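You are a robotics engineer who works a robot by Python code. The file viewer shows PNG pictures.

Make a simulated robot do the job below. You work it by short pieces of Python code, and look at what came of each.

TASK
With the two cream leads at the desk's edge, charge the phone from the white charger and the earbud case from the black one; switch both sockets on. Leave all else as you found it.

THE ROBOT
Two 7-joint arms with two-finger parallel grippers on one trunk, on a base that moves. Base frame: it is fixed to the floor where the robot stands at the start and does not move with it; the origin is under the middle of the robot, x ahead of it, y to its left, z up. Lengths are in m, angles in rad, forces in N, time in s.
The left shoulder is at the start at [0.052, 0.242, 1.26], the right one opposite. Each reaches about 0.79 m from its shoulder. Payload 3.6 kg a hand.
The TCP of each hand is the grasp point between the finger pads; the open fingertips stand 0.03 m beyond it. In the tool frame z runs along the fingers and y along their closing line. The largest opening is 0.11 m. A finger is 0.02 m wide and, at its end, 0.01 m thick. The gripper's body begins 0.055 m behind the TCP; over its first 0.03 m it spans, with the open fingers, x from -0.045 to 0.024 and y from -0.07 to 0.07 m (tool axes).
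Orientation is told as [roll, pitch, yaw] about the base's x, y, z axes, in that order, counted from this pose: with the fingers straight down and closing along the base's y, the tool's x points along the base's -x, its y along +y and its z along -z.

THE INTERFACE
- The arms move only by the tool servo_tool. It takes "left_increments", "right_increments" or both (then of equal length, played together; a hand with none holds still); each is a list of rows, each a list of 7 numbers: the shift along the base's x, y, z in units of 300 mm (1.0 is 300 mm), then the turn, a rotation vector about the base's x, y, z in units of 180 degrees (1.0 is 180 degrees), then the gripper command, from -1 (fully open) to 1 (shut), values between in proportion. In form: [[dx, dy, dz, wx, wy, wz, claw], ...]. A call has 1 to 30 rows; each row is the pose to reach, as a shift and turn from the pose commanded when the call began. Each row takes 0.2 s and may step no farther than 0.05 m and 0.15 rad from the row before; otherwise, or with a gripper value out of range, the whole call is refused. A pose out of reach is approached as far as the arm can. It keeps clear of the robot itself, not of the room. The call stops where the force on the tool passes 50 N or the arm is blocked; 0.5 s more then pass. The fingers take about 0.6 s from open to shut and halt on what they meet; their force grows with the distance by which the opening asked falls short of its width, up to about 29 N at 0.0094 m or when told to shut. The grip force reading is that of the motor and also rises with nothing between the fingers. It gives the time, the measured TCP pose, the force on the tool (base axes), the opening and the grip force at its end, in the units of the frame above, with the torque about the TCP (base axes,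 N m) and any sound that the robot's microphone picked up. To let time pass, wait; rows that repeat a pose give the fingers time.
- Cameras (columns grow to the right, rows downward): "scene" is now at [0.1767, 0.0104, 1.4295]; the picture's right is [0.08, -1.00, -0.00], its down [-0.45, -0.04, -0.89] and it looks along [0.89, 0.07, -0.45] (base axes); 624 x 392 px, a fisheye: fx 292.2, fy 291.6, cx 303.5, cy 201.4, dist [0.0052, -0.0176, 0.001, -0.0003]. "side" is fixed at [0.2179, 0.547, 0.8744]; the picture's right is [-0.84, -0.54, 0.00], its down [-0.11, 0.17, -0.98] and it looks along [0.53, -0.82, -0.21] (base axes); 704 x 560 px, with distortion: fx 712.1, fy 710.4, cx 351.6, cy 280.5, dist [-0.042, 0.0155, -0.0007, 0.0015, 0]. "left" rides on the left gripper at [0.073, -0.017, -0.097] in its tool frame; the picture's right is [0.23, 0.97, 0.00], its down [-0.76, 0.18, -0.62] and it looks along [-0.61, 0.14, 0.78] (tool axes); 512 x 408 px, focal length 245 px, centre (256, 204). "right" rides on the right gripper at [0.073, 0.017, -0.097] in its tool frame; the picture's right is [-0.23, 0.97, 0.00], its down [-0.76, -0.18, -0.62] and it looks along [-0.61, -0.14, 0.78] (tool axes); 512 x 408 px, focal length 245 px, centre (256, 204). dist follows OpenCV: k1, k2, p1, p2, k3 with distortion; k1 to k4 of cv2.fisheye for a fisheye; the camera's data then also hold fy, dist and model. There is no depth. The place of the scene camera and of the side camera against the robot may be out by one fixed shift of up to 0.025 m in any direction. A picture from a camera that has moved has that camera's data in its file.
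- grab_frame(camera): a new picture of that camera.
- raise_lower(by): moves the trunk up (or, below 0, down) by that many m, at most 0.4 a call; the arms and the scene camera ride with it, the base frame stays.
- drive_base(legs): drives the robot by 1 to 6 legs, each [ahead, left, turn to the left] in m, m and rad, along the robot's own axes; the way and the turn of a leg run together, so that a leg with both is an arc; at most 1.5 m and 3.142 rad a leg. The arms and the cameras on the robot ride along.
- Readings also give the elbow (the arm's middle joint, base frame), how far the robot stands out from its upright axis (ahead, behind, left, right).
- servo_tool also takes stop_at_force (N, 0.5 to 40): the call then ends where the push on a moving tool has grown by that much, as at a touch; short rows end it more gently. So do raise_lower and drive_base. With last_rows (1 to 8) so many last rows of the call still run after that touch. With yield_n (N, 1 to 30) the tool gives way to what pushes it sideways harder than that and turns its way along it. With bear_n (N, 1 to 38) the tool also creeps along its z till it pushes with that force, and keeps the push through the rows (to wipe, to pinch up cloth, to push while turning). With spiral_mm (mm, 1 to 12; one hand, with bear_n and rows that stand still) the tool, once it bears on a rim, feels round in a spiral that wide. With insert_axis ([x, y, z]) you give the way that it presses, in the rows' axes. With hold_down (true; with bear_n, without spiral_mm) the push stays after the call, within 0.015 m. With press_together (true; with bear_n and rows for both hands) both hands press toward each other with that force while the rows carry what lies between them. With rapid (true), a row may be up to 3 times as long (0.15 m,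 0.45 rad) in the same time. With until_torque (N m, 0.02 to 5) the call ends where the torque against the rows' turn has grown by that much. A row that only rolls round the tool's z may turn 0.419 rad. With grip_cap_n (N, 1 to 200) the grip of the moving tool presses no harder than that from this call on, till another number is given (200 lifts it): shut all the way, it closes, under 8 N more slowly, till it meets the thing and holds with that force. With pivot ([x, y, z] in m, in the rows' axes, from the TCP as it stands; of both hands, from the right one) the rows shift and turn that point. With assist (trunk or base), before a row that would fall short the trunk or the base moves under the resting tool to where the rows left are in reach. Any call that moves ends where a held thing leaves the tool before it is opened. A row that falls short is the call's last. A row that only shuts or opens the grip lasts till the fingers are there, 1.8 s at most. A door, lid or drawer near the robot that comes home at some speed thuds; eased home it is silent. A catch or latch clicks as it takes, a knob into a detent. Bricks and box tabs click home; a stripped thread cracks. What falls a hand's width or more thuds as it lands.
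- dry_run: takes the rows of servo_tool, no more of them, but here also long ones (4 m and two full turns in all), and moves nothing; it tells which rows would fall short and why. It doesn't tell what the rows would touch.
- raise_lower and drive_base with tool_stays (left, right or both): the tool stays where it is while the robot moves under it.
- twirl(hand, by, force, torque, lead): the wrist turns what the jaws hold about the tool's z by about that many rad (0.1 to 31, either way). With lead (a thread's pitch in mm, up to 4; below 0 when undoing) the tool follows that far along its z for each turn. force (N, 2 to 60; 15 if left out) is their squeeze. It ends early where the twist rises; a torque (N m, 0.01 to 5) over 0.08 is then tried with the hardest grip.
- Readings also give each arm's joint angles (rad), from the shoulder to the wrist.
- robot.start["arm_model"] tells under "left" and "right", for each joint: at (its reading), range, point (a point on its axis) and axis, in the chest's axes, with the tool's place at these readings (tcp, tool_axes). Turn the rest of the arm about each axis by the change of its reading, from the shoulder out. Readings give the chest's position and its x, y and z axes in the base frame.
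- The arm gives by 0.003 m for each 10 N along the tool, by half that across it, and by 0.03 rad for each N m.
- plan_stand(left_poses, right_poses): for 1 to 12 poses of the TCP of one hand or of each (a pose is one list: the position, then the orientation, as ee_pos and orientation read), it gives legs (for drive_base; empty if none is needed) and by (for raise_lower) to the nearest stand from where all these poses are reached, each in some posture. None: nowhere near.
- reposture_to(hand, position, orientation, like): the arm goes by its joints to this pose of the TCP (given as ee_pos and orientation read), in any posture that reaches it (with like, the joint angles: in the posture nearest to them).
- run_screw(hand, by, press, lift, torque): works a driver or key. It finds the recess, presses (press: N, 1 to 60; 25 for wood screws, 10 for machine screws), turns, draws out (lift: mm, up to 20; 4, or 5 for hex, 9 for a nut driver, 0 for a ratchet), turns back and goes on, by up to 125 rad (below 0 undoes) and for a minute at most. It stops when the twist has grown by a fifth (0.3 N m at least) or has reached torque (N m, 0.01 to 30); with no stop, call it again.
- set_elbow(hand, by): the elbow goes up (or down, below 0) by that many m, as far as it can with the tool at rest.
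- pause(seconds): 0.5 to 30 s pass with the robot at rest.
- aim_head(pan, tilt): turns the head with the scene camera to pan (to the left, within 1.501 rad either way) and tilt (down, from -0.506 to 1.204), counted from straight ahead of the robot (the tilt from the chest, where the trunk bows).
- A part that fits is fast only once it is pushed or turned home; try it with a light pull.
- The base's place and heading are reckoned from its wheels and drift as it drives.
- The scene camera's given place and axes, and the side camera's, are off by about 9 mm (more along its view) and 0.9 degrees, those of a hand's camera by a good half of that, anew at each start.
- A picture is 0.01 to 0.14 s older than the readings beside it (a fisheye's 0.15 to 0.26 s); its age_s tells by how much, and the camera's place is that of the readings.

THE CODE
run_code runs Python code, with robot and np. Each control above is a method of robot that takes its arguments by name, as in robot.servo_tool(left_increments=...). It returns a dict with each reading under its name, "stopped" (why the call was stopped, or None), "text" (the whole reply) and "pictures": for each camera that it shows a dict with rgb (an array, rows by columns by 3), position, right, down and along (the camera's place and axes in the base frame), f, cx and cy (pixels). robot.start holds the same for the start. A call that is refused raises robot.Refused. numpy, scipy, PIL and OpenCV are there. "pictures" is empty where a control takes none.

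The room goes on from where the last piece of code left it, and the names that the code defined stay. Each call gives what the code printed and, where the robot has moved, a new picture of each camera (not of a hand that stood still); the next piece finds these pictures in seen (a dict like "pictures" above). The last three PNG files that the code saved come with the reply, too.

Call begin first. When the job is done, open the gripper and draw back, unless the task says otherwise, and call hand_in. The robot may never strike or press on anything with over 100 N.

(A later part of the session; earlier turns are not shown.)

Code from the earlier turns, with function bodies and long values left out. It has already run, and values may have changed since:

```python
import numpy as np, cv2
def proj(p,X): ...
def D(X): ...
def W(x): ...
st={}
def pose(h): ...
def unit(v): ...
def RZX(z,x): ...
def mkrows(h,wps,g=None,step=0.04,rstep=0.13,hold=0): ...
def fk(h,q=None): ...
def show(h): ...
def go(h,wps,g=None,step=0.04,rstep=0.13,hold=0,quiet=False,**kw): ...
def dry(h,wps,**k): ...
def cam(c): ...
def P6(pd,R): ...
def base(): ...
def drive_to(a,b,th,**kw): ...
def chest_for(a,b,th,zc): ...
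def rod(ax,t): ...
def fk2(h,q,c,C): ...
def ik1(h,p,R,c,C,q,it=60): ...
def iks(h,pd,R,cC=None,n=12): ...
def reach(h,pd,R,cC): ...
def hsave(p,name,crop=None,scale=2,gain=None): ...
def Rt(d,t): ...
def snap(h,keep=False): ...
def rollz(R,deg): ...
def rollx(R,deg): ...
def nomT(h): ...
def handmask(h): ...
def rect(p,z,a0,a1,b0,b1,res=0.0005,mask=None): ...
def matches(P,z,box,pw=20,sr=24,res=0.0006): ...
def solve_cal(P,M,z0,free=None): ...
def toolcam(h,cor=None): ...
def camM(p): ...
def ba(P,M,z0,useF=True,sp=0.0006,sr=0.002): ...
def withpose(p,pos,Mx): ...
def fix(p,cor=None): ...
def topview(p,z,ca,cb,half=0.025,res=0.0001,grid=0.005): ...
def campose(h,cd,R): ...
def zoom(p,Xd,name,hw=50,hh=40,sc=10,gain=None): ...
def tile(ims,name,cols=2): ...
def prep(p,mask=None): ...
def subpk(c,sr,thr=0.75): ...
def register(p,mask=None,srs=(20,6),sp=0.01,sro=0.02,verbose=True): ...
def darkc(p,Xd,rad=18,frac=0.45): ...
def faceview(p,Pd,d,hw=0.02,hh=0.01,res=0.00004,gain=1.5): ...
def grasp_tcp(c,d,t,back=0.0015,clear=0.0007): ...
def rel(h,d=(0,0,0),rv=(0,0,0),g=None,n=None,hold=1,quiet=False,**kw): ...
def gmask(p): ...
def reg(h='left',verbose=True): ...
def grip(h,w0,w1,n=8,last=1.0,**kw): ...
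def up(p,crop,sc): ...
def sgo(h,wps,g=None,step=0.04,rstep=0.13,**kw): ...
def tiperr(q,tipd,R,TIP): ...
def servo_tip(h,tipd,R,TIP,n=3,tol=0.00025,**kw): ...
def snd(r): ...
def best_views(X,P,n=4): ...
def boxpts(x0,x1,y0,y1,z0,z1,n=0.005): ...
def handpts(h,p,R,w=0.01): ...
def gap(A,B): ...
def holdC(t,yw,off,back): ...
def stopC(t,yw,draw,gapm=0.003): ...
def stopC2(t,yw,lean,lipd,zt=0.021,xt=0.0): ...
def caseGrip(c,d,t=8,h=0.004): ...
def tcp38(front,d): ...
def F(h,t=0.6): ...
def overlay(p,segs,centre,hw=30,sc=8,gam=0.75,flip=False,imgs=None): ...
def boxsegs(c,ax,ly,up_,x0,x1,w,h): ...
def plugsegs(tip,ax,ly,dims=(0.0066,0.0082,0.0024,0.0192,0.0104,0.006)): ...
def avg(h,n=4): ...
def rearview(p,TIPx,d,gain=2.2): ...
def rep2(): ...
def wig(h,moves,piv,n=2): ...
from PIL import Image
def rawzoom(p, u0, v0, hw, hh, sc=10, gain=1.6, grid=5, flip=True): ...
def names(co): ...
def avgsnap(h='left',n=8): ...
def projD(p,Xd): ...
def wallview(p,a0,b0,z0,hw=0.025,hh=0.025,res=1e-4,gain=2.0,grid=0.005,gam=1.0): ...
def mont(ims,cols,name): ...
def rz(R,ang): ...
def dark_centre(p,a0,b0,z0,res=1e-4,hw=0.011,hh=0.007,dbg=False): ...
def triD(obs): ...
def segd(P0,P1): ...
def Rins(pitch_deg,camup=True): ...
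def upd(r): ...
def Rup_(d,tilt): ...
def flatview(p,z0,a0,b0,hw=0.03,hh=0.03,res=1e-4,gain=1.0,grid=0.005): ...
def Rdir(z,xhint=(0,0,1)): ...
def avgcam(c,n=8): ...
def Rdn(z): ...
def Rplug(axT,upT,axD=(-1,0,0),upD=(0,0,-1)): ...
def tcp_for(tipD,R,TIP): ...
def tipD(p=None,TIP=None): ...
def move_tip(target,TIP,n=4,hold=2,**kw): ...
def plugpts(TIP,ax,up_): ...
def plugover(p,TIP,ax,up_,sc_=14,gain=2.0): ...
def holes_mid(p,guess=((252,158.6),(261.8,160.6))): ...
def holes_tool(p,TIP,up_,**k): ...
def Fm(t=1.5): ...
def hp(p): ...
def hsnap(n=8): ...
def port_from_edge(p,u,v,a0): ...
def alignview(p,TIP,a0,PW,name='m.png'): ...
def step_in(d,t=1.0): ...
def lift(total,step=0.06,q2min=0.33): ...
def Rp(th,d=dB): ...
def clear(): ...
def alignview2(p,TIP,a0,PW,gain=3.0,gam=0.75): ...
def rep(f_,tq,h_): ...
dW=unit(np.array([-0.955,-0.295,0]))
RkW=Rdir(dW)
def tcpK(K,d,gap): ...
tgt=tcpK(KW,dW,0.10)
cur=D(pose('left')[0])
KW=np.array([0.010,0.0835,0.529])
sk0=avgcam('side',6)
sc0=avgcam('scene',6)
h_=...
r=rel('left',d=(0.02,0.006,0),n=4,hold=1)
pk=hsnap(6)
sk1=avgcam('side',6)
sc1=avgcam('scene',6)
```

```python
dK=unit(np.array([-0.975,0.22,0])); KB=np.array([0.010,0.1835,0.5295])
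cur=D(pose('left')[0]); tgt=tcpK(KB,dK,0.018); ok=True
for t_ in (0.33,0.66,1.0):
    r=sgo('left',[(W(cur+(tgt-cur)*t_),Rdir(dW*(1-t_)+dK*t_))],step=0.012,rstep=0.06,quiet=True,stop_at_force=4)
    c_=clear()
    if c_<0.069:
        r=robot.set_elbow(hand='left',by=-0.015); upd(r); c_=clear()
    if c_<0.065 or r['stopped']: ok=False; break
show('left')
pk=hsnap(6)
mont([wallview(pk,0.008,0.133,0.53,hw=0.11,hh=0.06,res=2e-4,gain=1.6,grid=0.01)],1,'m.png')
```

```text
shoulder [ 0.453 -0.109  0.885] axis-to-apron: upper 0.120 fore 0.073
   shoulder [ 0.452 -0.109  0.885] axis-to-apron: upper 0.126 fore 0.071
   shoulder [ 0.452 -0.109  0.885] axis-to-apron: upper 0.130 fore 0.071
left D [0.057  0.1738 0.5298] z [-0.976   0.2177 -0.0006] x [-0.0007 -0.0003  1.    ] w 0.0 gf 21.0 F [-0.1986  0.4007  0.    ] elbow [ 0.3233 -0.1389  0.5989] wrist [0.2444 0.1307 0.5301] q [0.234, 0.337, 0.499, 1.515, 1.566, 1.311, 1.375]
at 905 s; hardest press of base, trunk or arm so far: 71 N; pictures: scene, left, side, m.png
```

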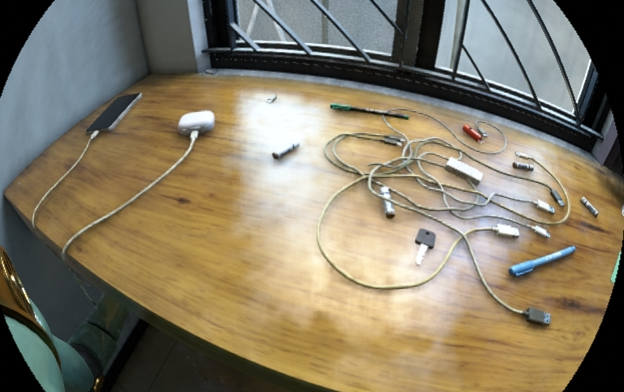

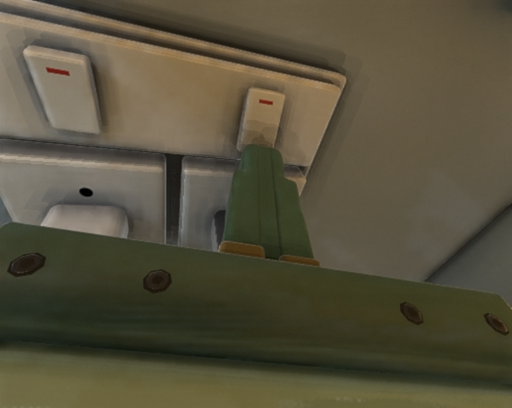

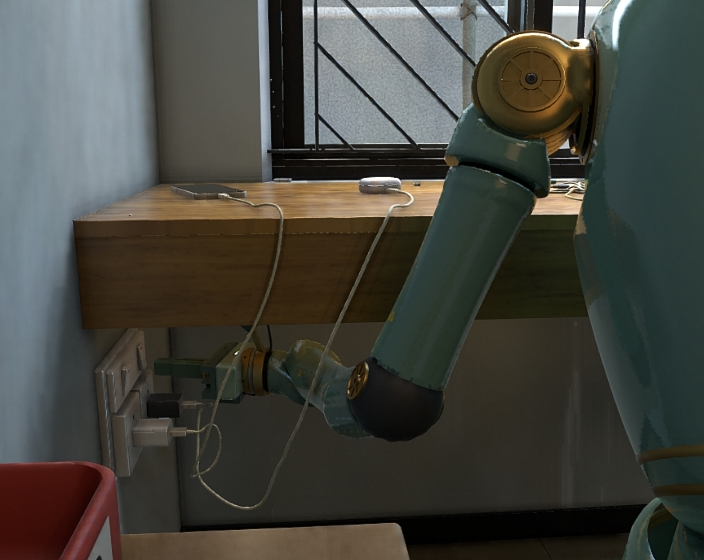

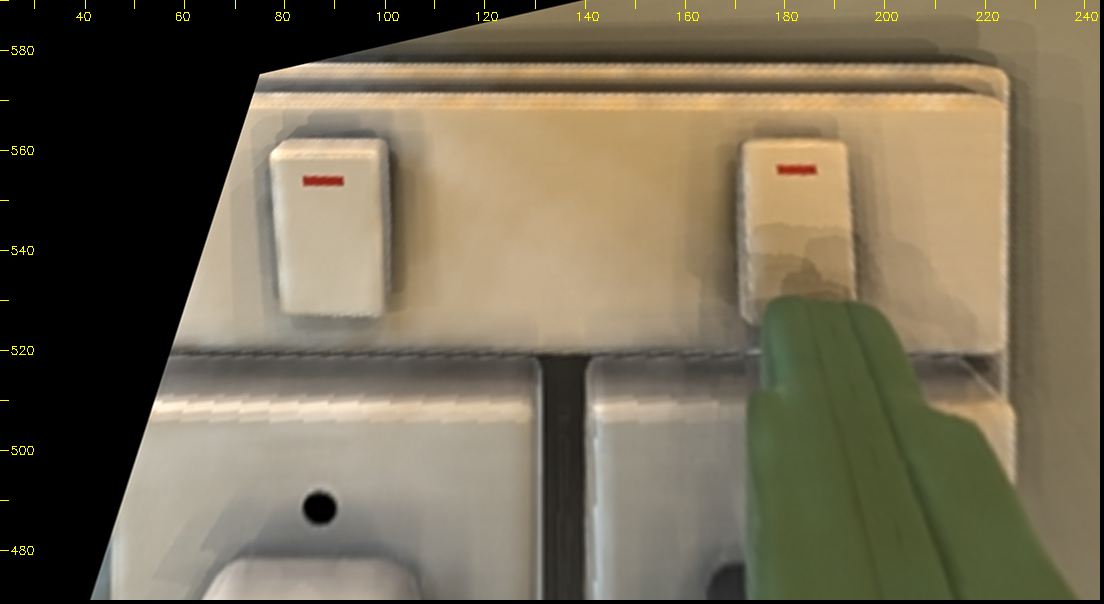

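```python
r=rel('left',d=(-0.018,0.002,-0.0005),n=18,hold=0,stop_at_force=2.0,quiet=True); print(r['stopped'],r.get('heard')); clear()
h_=r.get('heard')
for i in range(10):
    if h_: break
    f_,tq,h_=step_in((-0.001,0,0),t=0.6); print(i,np.round(f_,1),np.round(D(pose('left')[0])*1000,1),h_)
    if f_[0]>10: break
r=rel('left',d=(0.04,-0.003,0),n=6,hold=1); print(r.get('heard')); clear()
r=robot.pause(seconds=3); upd(r); print(r.get('heard'))
pk=hsnap(6); sk2=avgcam('side',6); sc2=avgcam('scene',6)
Image.fromarray(rawzoom(sk2,160,390,70,70,sc=7,gain=2.0,grid=10,flip=False)).save('d.png')
mont([rawzoom(p_,150,125,80,45,sc=6,gain=1.0,grid=20,flip=False) for p_ in (sc0,sc2)],1,'m.png')
```

```text
STOPPED stopped in row 17 (left hand): the force on the tool changed by as much as was asked; the commanded pose now lies on the row's line, as far along as the tool got
stopped in row 17 (left hand): the force on the tool changed by as much as was asked; the commanded pose now lies on the row's line, as far along as the tool got None
   shoulder [ 0.452 -0.109  0.885] axis-to-apron: upper 0.128 fore 0.068
0 [ 2.3 -0.3 -1.7] [ 44.2 174.3 530. ] None
1 [-0.1 -0.2  0. ] [ 41.7 173.8 530.5] None
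2 [ 0.5  0.2 -0.8] [ 40.8 173.3 530.1] click
left D [0.0797 0.1715 0.5287] z [-0.9764  0.2158 -0.0007] x [-0.0008 -0.0002  1.    ] w 0.0 gf 21.5 F [ 0.0585 -0.4202 -0.4   ] elbow [ 0.339  -0.1424  0.5947] wrist [0.2679 0.1294 0.529 ] q [0.236, 0.284, 0.483, 1.566, 1.517, 1.34, 1.344]
None
   shoulder [ 0.452 -0.109  0.885] axis-to-apron: upper 0.132 fore 0.075
None
at 917 s; hardest press of base, trunk or arm so far: 71 N; pictures: scene, left, side, d.png, m.png
```

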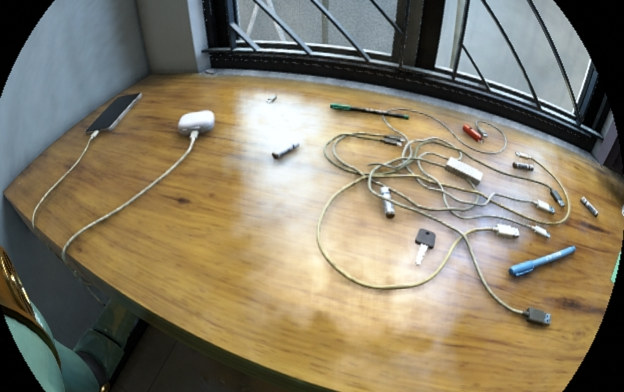

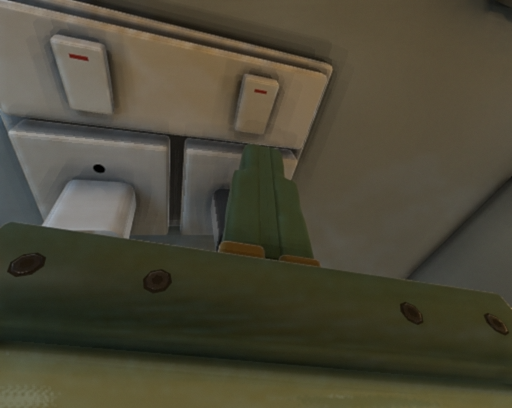

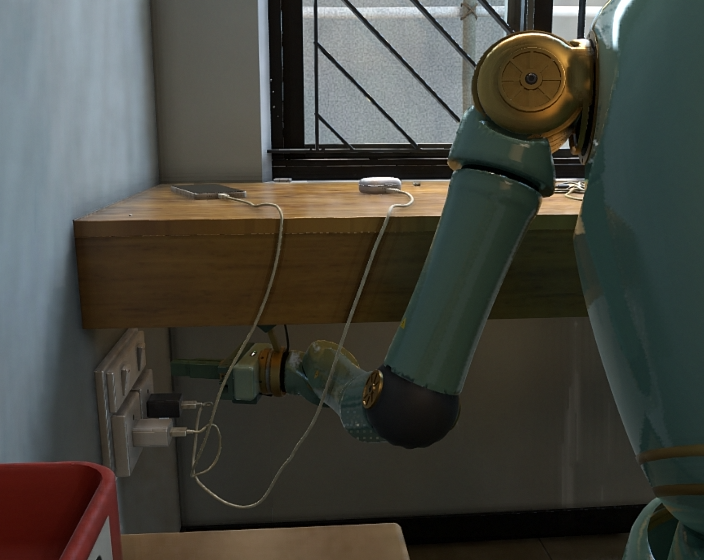

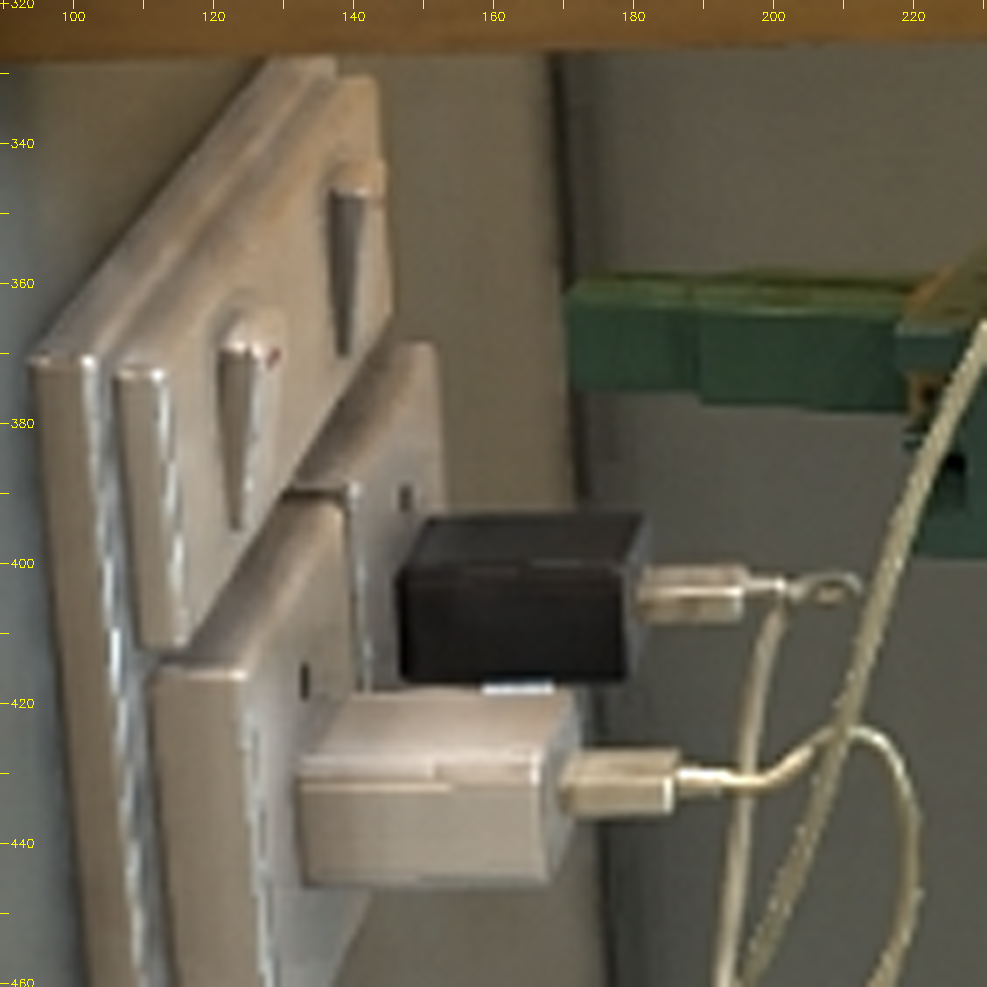

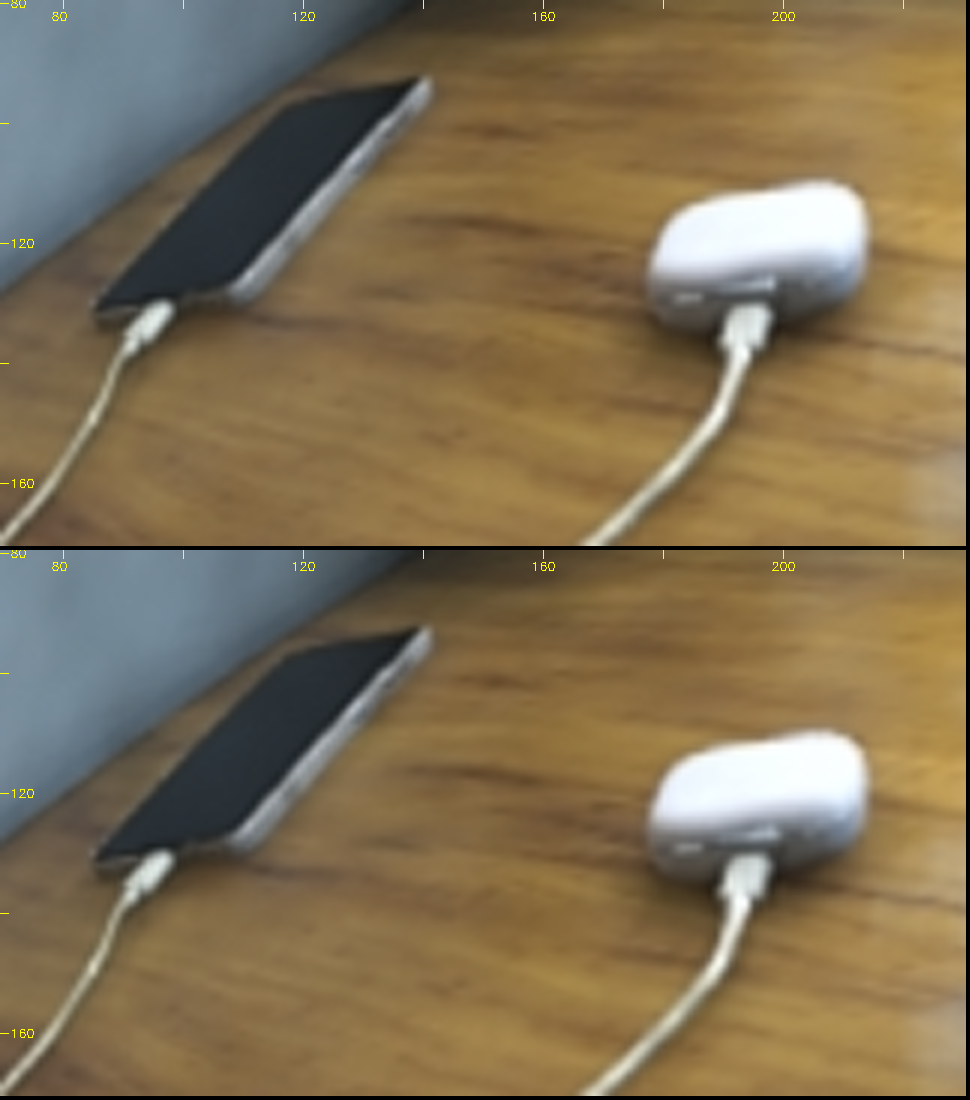

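```python
for P_,d_ in [([0.13,0.168,0.528],[-0.975,0.22,0]),([0.18,0.168,0.50],[-0.96,0.28,0]),([0.22,0.175,0.46],[-0.87,0.5,0]),([0.29,0.17,0.44],[-0.6,0.8,0])]:
    r=sgo('left',[(W(P_),Rdir(d_))],step=0.015,rstep=0.07,quiet=True)
    c_=clear()
    if abs(P_[0]-0.22)<1e-6: pfin=hsnap(8)
    if c_<0.066: break
show('left')
Image.fromarray(np.clip(pfin['rgb']*1.5,0,255).astype(np.uint8)).resize((1024,816),Image.LANCZOS).save('l.png')
dif=np.abs(sc2['rgb']-sc0['rgb']).max(2); Image.fromarray(np.clip(dif*5,0,255).astype(np.uint8)).resize((1248,784)).save('m.png')
```

```text
shoulder [ 0.452 -0.109  0.885] axis-to-apron: upper 0.135 fore 0.080
   shoulder [ 0.453 -0.109  0.885] axis-to-apron: upper 0.138 fore 0.098
   shoulder [ 0.453 -0.109  0.885] axis-to-apron: upper 0.144 fore 0.126
   shoulder [ 0.453 -0.109  0.885] axis-to-apron: upper 0.153 fore 0.150
left D [0.29   0.1715 0.4407] z [-0.6045  0.7966  0.0024] x [ 0.0026 -0.0011  1.    ] w 0.0 gf 21.0 F [ 0.0603  0.0798 -0.6   ] elbow [ 0.3423 -0.2075  0.6077] wrist [0.4061 0.0194 0.4396] q [0.017, 0.258, -0.035, 1.569, 1.124, 1.213, 1.855]
at 923 s; hardest press of base, trunk or arm so far: 71 N; pictures: scene, left, side, l.png, m.png
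```

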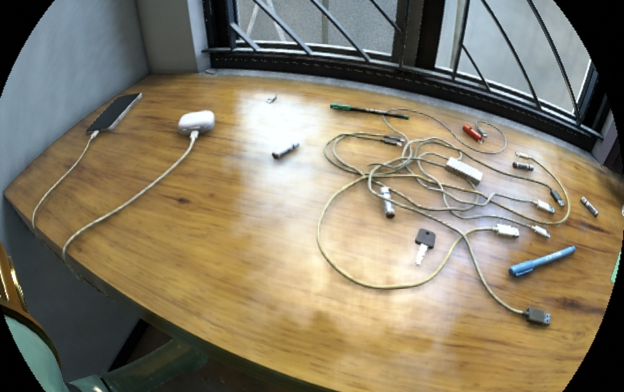

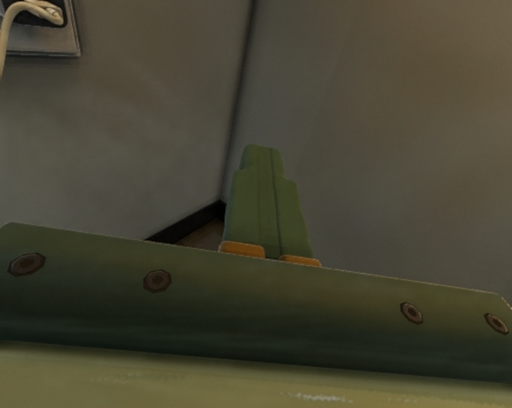

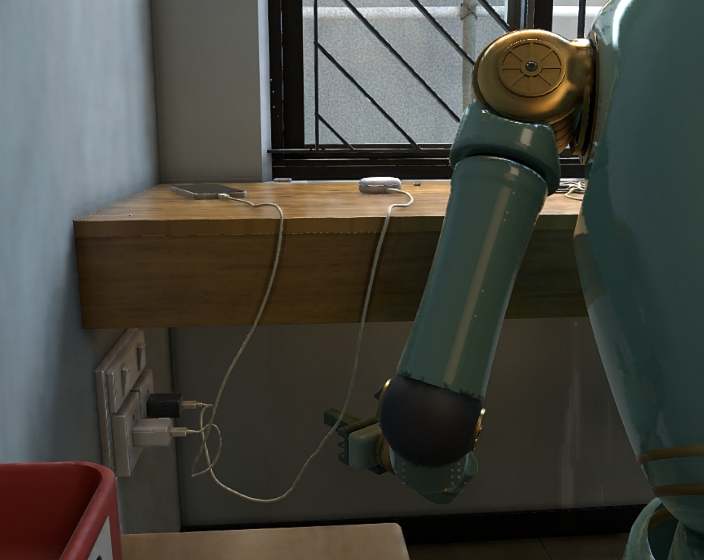

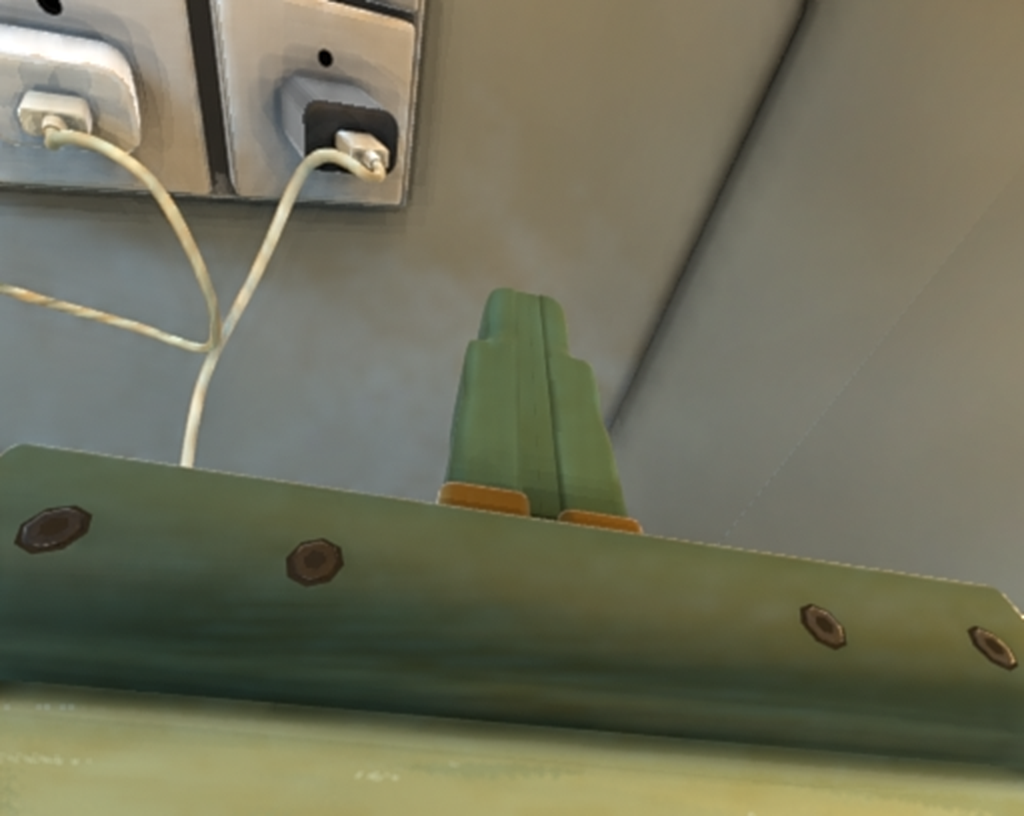

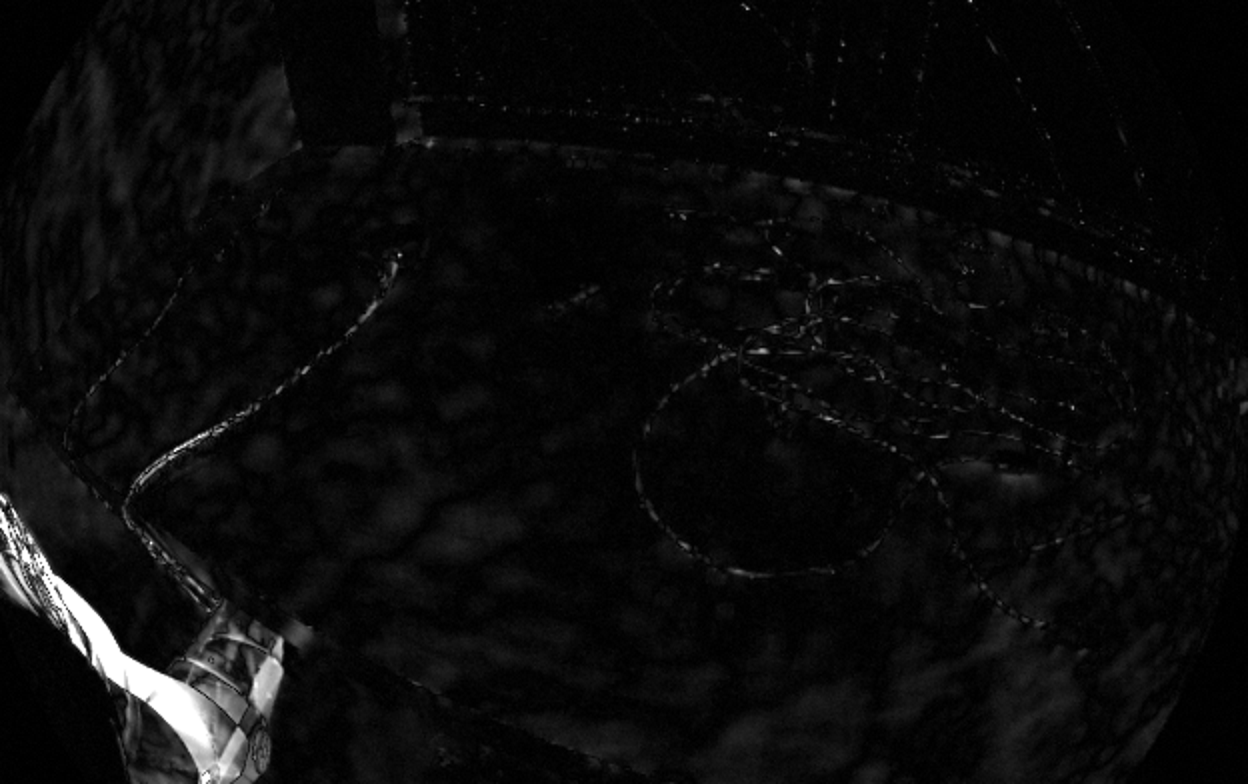

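```python
r=sgo('left',[(W([0.35,0.13,0.435]),Rdir([-0.3,0.95,0]))],step=0.02,rstep=0.08); clear()
for k_ in range(3):
    if st['left_joint angles'][1]>=0.22: break
    r=robot.set_elbow(hand='left',by=0.012); upd(r); show('left')
if st['left_joint angles'][1]>=0.18:
    r=drive_to(0.66,-0.41,-1.0,tool_stays='left'); print(r['stopped']); show('left')
    r=sgo('left',[(W([0.385,0.04,0.435]),Rdir([-0.15,0.99,0])),(W([0.385,-0.10,0.44]),Rdir([-0.1,1,0]))],step=0.02,rstep=0.08)
```

```text
left D [0.3497 0.1306 0.4349] z [-0.3015  0.9535  0.0007] x [-0.0024 -0.0015  1.    ] w 0.0 gf 20.6 F [0.3404 0.1188 0.8   ] elbow [ 0.3057 -0.2313  0.6365] wrist [ 0.4078 -0.0518  0.4335] q [-0.126, 0.379, -0.22, 1.613, 0.925, 1.199, 2.07]
   shoulder [ 0.453 -0.109  0.885] axis-to-apron: upper 0.161 fore 0.178
base D [ 0.6586 -0.4069] head [0.0812 0.9967] th -1.005 out [0.617, 0.318, 0.417, 0.609] chest [ 0.6735 -0.2283  0.897 ]
None
left D [0.3491 0.129  0.4344] z [-0.3004  0.9538 -0.0038] x [-0.0017  0.0034  1.    ] w 0.0 gf 21.3 F [ 0.4805  0.1383 -1.1   ] elbow [ 0.3228 -0.2714  0.6028] wrist [ 0.4061 -0.051   0.4374] q [0.134, 0.377, -0.312, 1.536, 1.018, 0.993, 2.032]
left D [ 0.3852 -0.0995  0.4389] z [-0.1009  0.9949 -0.0012] x [0.0012 0.0013 1.    ] w 0.0 gf 21.6 F [ 0.4805  0.1383 -0.2   ] elbow [ 0.2847 -0.3825  0.6842] wrist [ 0.4051 -0.2883  0.4415] q [-0.353, 0.483, -0.485, 1.616, 0.499, 1.45, 2.157]
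at 930 s; hardest press of base, trunk or arm so far: 71 N; pictures: scene, right, left, side
```

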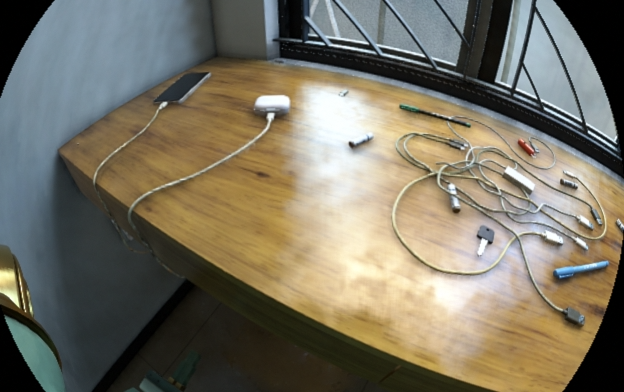

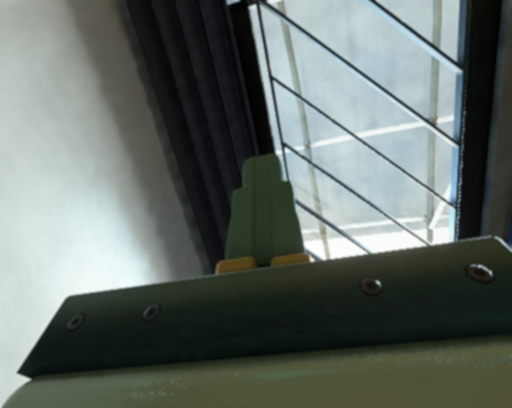

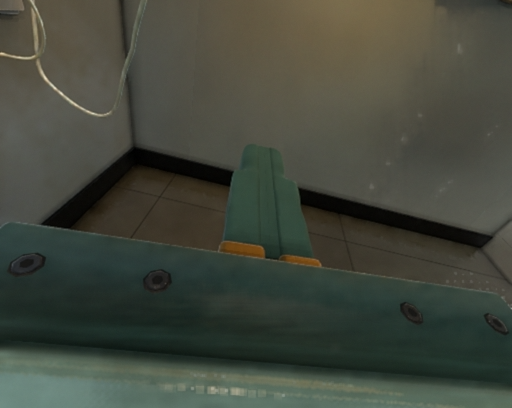

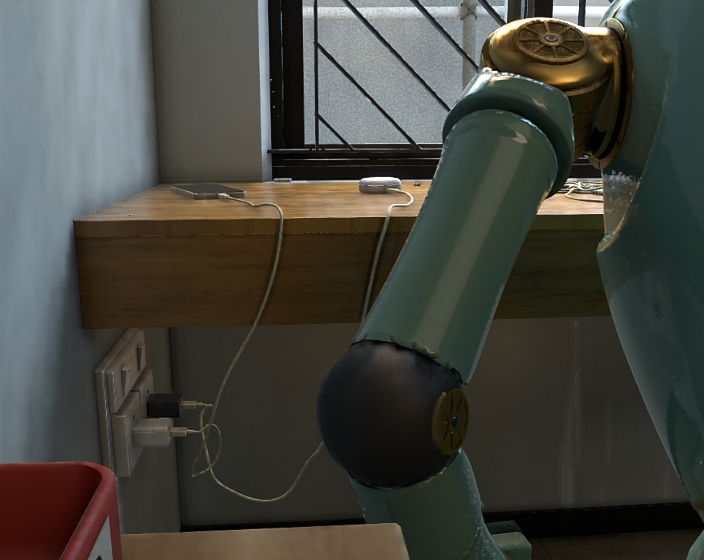

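```python
lift(0.30)
r=sgo('left',[(W([0.37,-0.10,0.80]),Rup_([-0.1,1],90)),(W([0.36,-0.03,0.85]),Rup_([-0.1,1],80)),(W([0.36,0.12,0.86]),Rup_([0.0,1],65))],g=-1.0,step=0.03,hold=2)
pz1=hsnap(8)
Image.fromarray(np.clip(pz1['rgb'],0,255).astype(np.uint8)).resize((1280,1020),Image.LANCZOS).save('l.png')
```

```text
z 0.956 q [-0.316, 0.597, -0.649, 1.642, 0.66, 1.522, 2.018] elb [ 0.256 -0.374  0.736] tcp [ 0.387 -0.1    0.5  ] None
z 1.014 q [-0.298, 0.646, -0.733, 1.653, 0.761, 1.532, 1.958] elb [ 0.248 -0.376  0.788] tcp [ 0.385 -0.099  0.56 ] None
z 1.074 q [-0.302, 0.667, -0.764, 1.663, 0.836, 1.508, 1.932] elb [ 0.241 -0.381  0.839] tcp [ 0.385 -0.098  0.62 ] None
z 1.135 q [-0.309, 0.661, -0.771, 1.646, 0.892, 1.463, 1.934] elb [ 0.24  -0.394  0.894] tcp [ 0.386 -0.099  0.679] None
z 1.196 q [-0.321, 0.653, -0.771, 1.63, 0.935, 1.421, 1.939] elb [ 0.242 -0.404  0.949] tcp [ 0.386 -0.098  0.739] None
left D [0.3586 0.1199 0.8628] z [ 0.0055  0.9095 -0.4157] x [-0.003   0.4158  0.9095] w 0.11 gf 0.1 F [ 0.204   1.0993 -0.3   ] elbow [ 0.1724 -0.2593  1.0204] wrist [ 0.3573 -0.0532  0.9425] q [0.243, 1.026, -0.686, 2.004, 2.559, 0.932, 1.194]
at 940 s; hardest press of base, trunk or arm so far: 71 N; pictures: scene, right, left, side, l.png
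```

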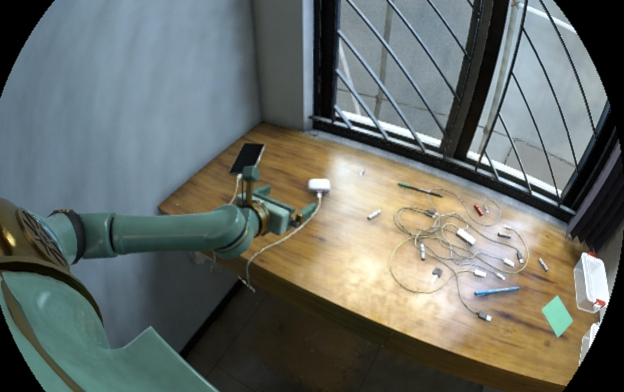

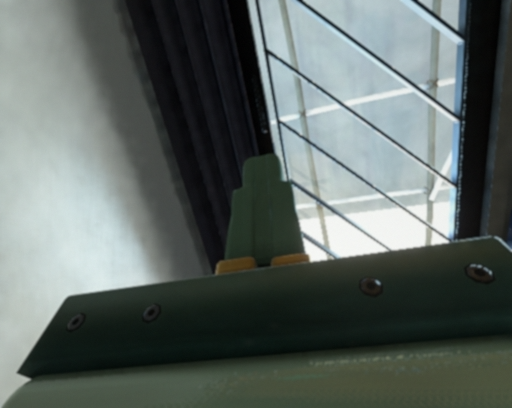

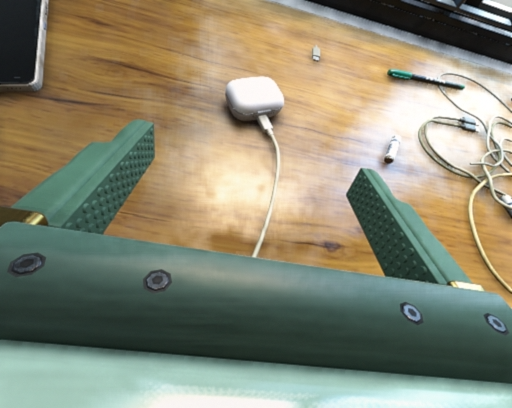

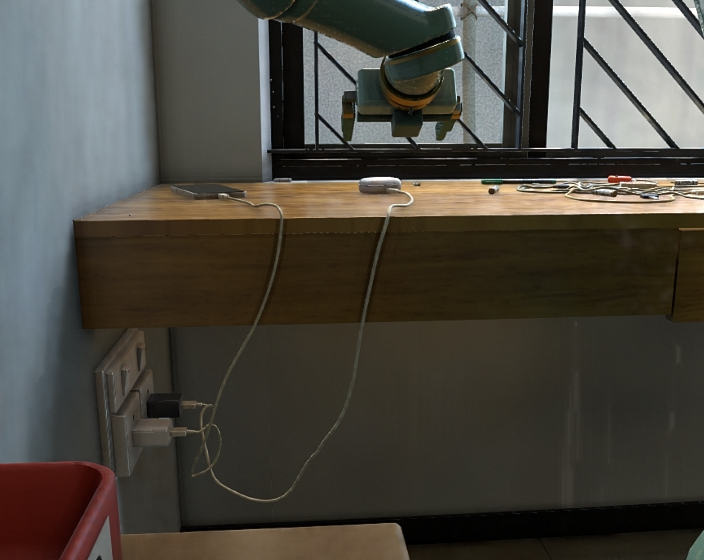

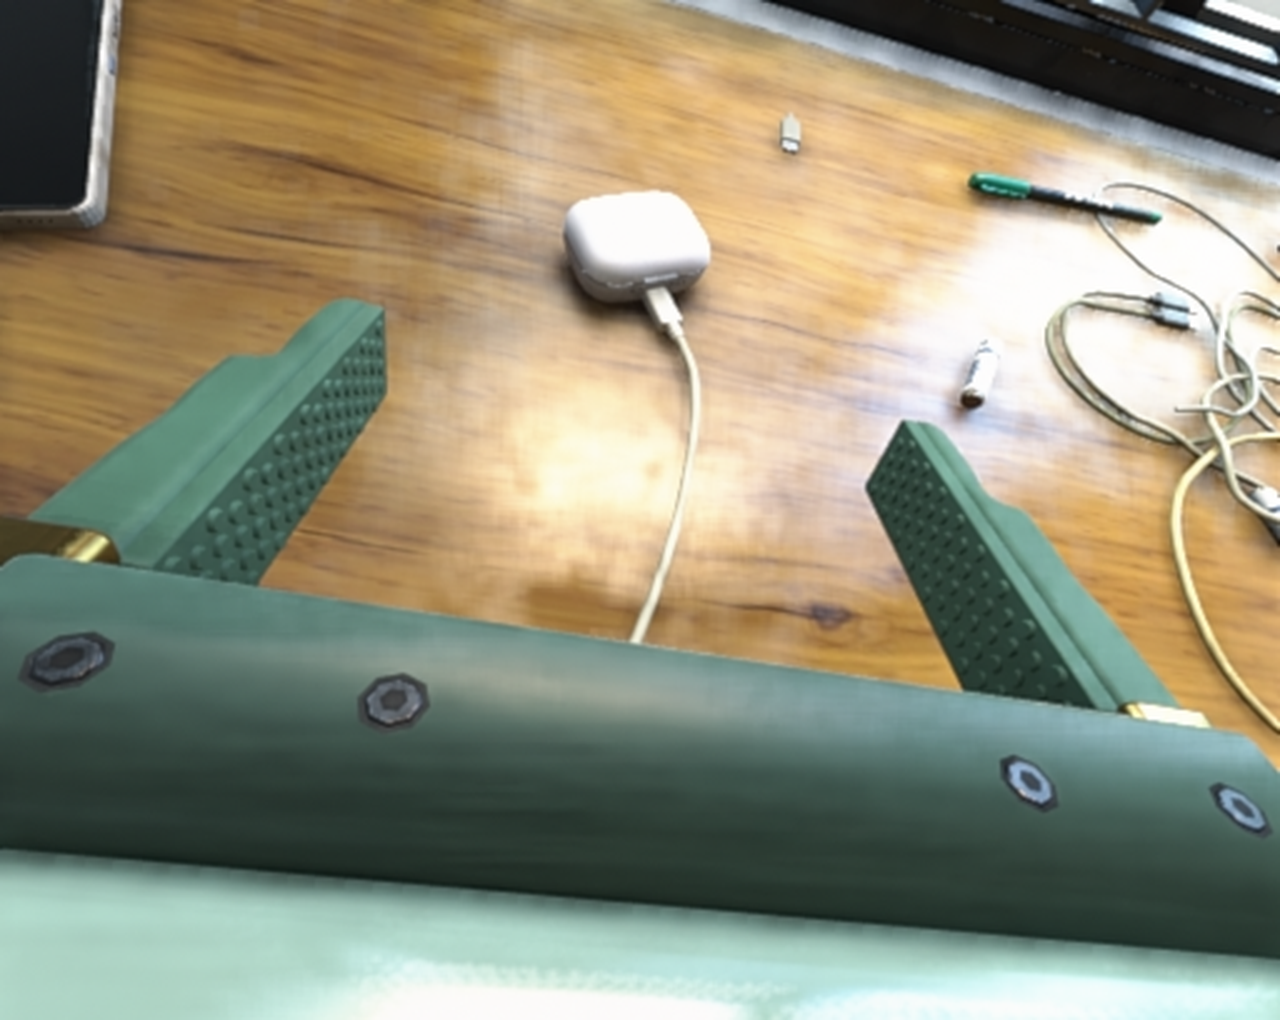

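```python
r=sgo('left',[(W([0.375,0.22,0.84]),Rup_([-0.1,1],55))],step=0.03,hold=2)
pz2=hsnap(8)
r=sgo('left',[(W([0.28,0.21,0.86]),Rup_([-0.3,0.95],55)),(W([0.17,0.20,0.845]),Rup_([-0.4,0.92],55))],step=0.03,hold=2)
pz3=hsnap(8)
u1=proj(pz2,W([0.37,0.285,0.77])); u2=proj(pz3,W([0.125,0.245,0.765])); print(u1,u2)
mont([rawzoom(pz2,u1[0],u1[1],45,45,sc=8,gain=0.95,flip=False,grid=10),rawzoom(pz3,u2[0],u2[1],45,45,sc=8,gain=1.0,flip=False,grid=10)],2,'m.png')
Image.fromarray(np.clip(pz3['rgb'],0,255).astype(np.uint8)).resize((1280,1020),Image.LANCZOS).save('l.png')
```

```text
Traceback (most recent call last):
  File "code183", line 1, in <module>
    r=sgo('left',[(W([0.375,0.22,0.84]),Rup_([-0.1,1],55))],step=0.03,hold=2)
  File "code40", line 4, in sgo
    if 'every row is in reach' not in d['text']: raise RuntimeError(d['text'])
                                                 ^^^^^^^^^^^^^^^^^^^^^^^^^^^^^
RuntimeError: left hand would fall short: row 4 (row 4: joint 5 at its end (1 is at the shoulder); short by 0.016 m and 0.035 rad; another posture of the arm reaches the last pose; with assist the robot looks for a place from which the rows are in reach)
at 940 s; hardest press of base, trunk or arm so far: 71 N; pictures: scene, side
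```

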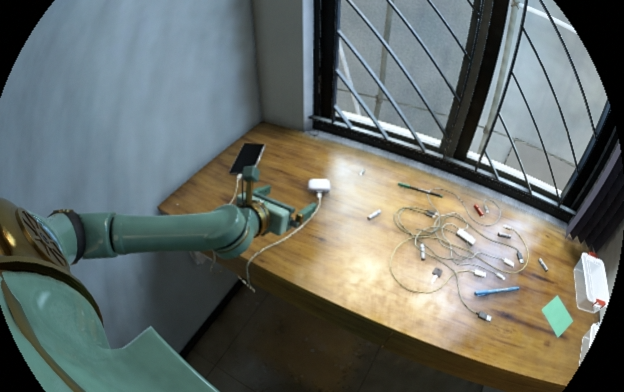

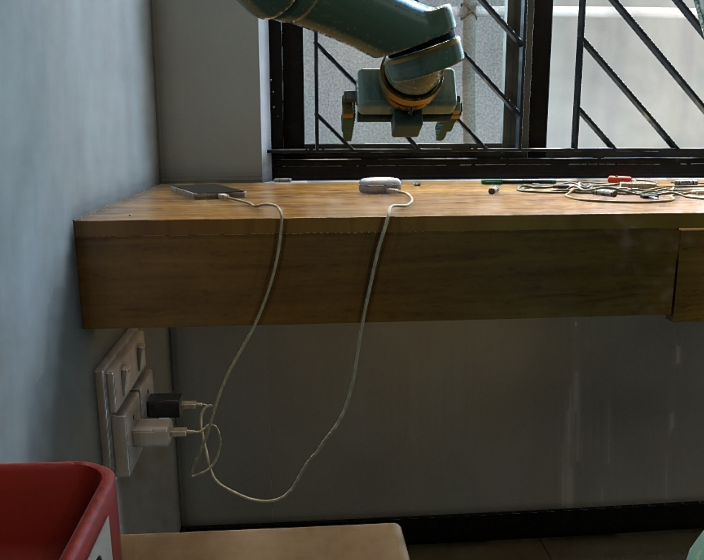

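```python
r=sgo('left',[(W([0.365,0.235,0.845]),Rup_([-0.25,0.97],72))],step=0.03,hold=2)
pz2=hsnap(8)
r=sgo('left',[(W([0.27,0.21,0.86]),Rup_([-0.4,0.92],72)),(W([0.16,0.20,0.845]),Rup_([-0.5,0.87],70))],step=0.03,hold=2)
pz3=hsnap(8)
u1=proj(pz2,W([0.37,0.285,0.77])); u2=proj(pz3,W([0.125,0.245,0.765])); print(u1,u2)
mont([rawzoom(pz2,u1[0],u1[1],45,45,sc=8,gain=0.95,flip=False,grid=10),rawzoom(pz3,u2[0],u2[1],45,45,sc=8,gain=1.0,flip=False,grid=10)],2,'m.png')
Image.fromarray(np.clip(pz3['rgb'],0,255).astype(np.uint8)).resize((1280,1020),Image.LANCZOS).save('l.png')
```

```text
left D [0.368  0.2335 0.8441] z [-0.2383  0.9202 -0.3106] x [-0.076   0.3011  0.9505] w 0.11 gf 0.1 F [-0.2199  0.0408  0.2   ] elbow [ 0.2728 -0.1893  0.9567] wrist [0.4132 0.0601 0.9034] q [0.531, 0.611, -0.705, 1.501, 2.344, 0.995, 1.169]
left D [0.1576 0.2013 0.8446] z [-0.4689  0.8136 -0.3436] x [-0.1729  0.297   0.9391] w 0.11 gf 0.0 F [ 0.0798 -0.0603 -0.2   ] elbow [ 0.1993 -0.2267  0.9985] wrist [0.2459 0.0468 0.912 ] q [0.393, 0.885, -0.503, 1.401, 2.522, 0.876, 1.332]
[260.743  200.3535] [235.2397 190.7474]
at 944 s; hardest press of base, trunk or arm so far: 71 N; pictures: scene, left, side, m.png, l.png
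```

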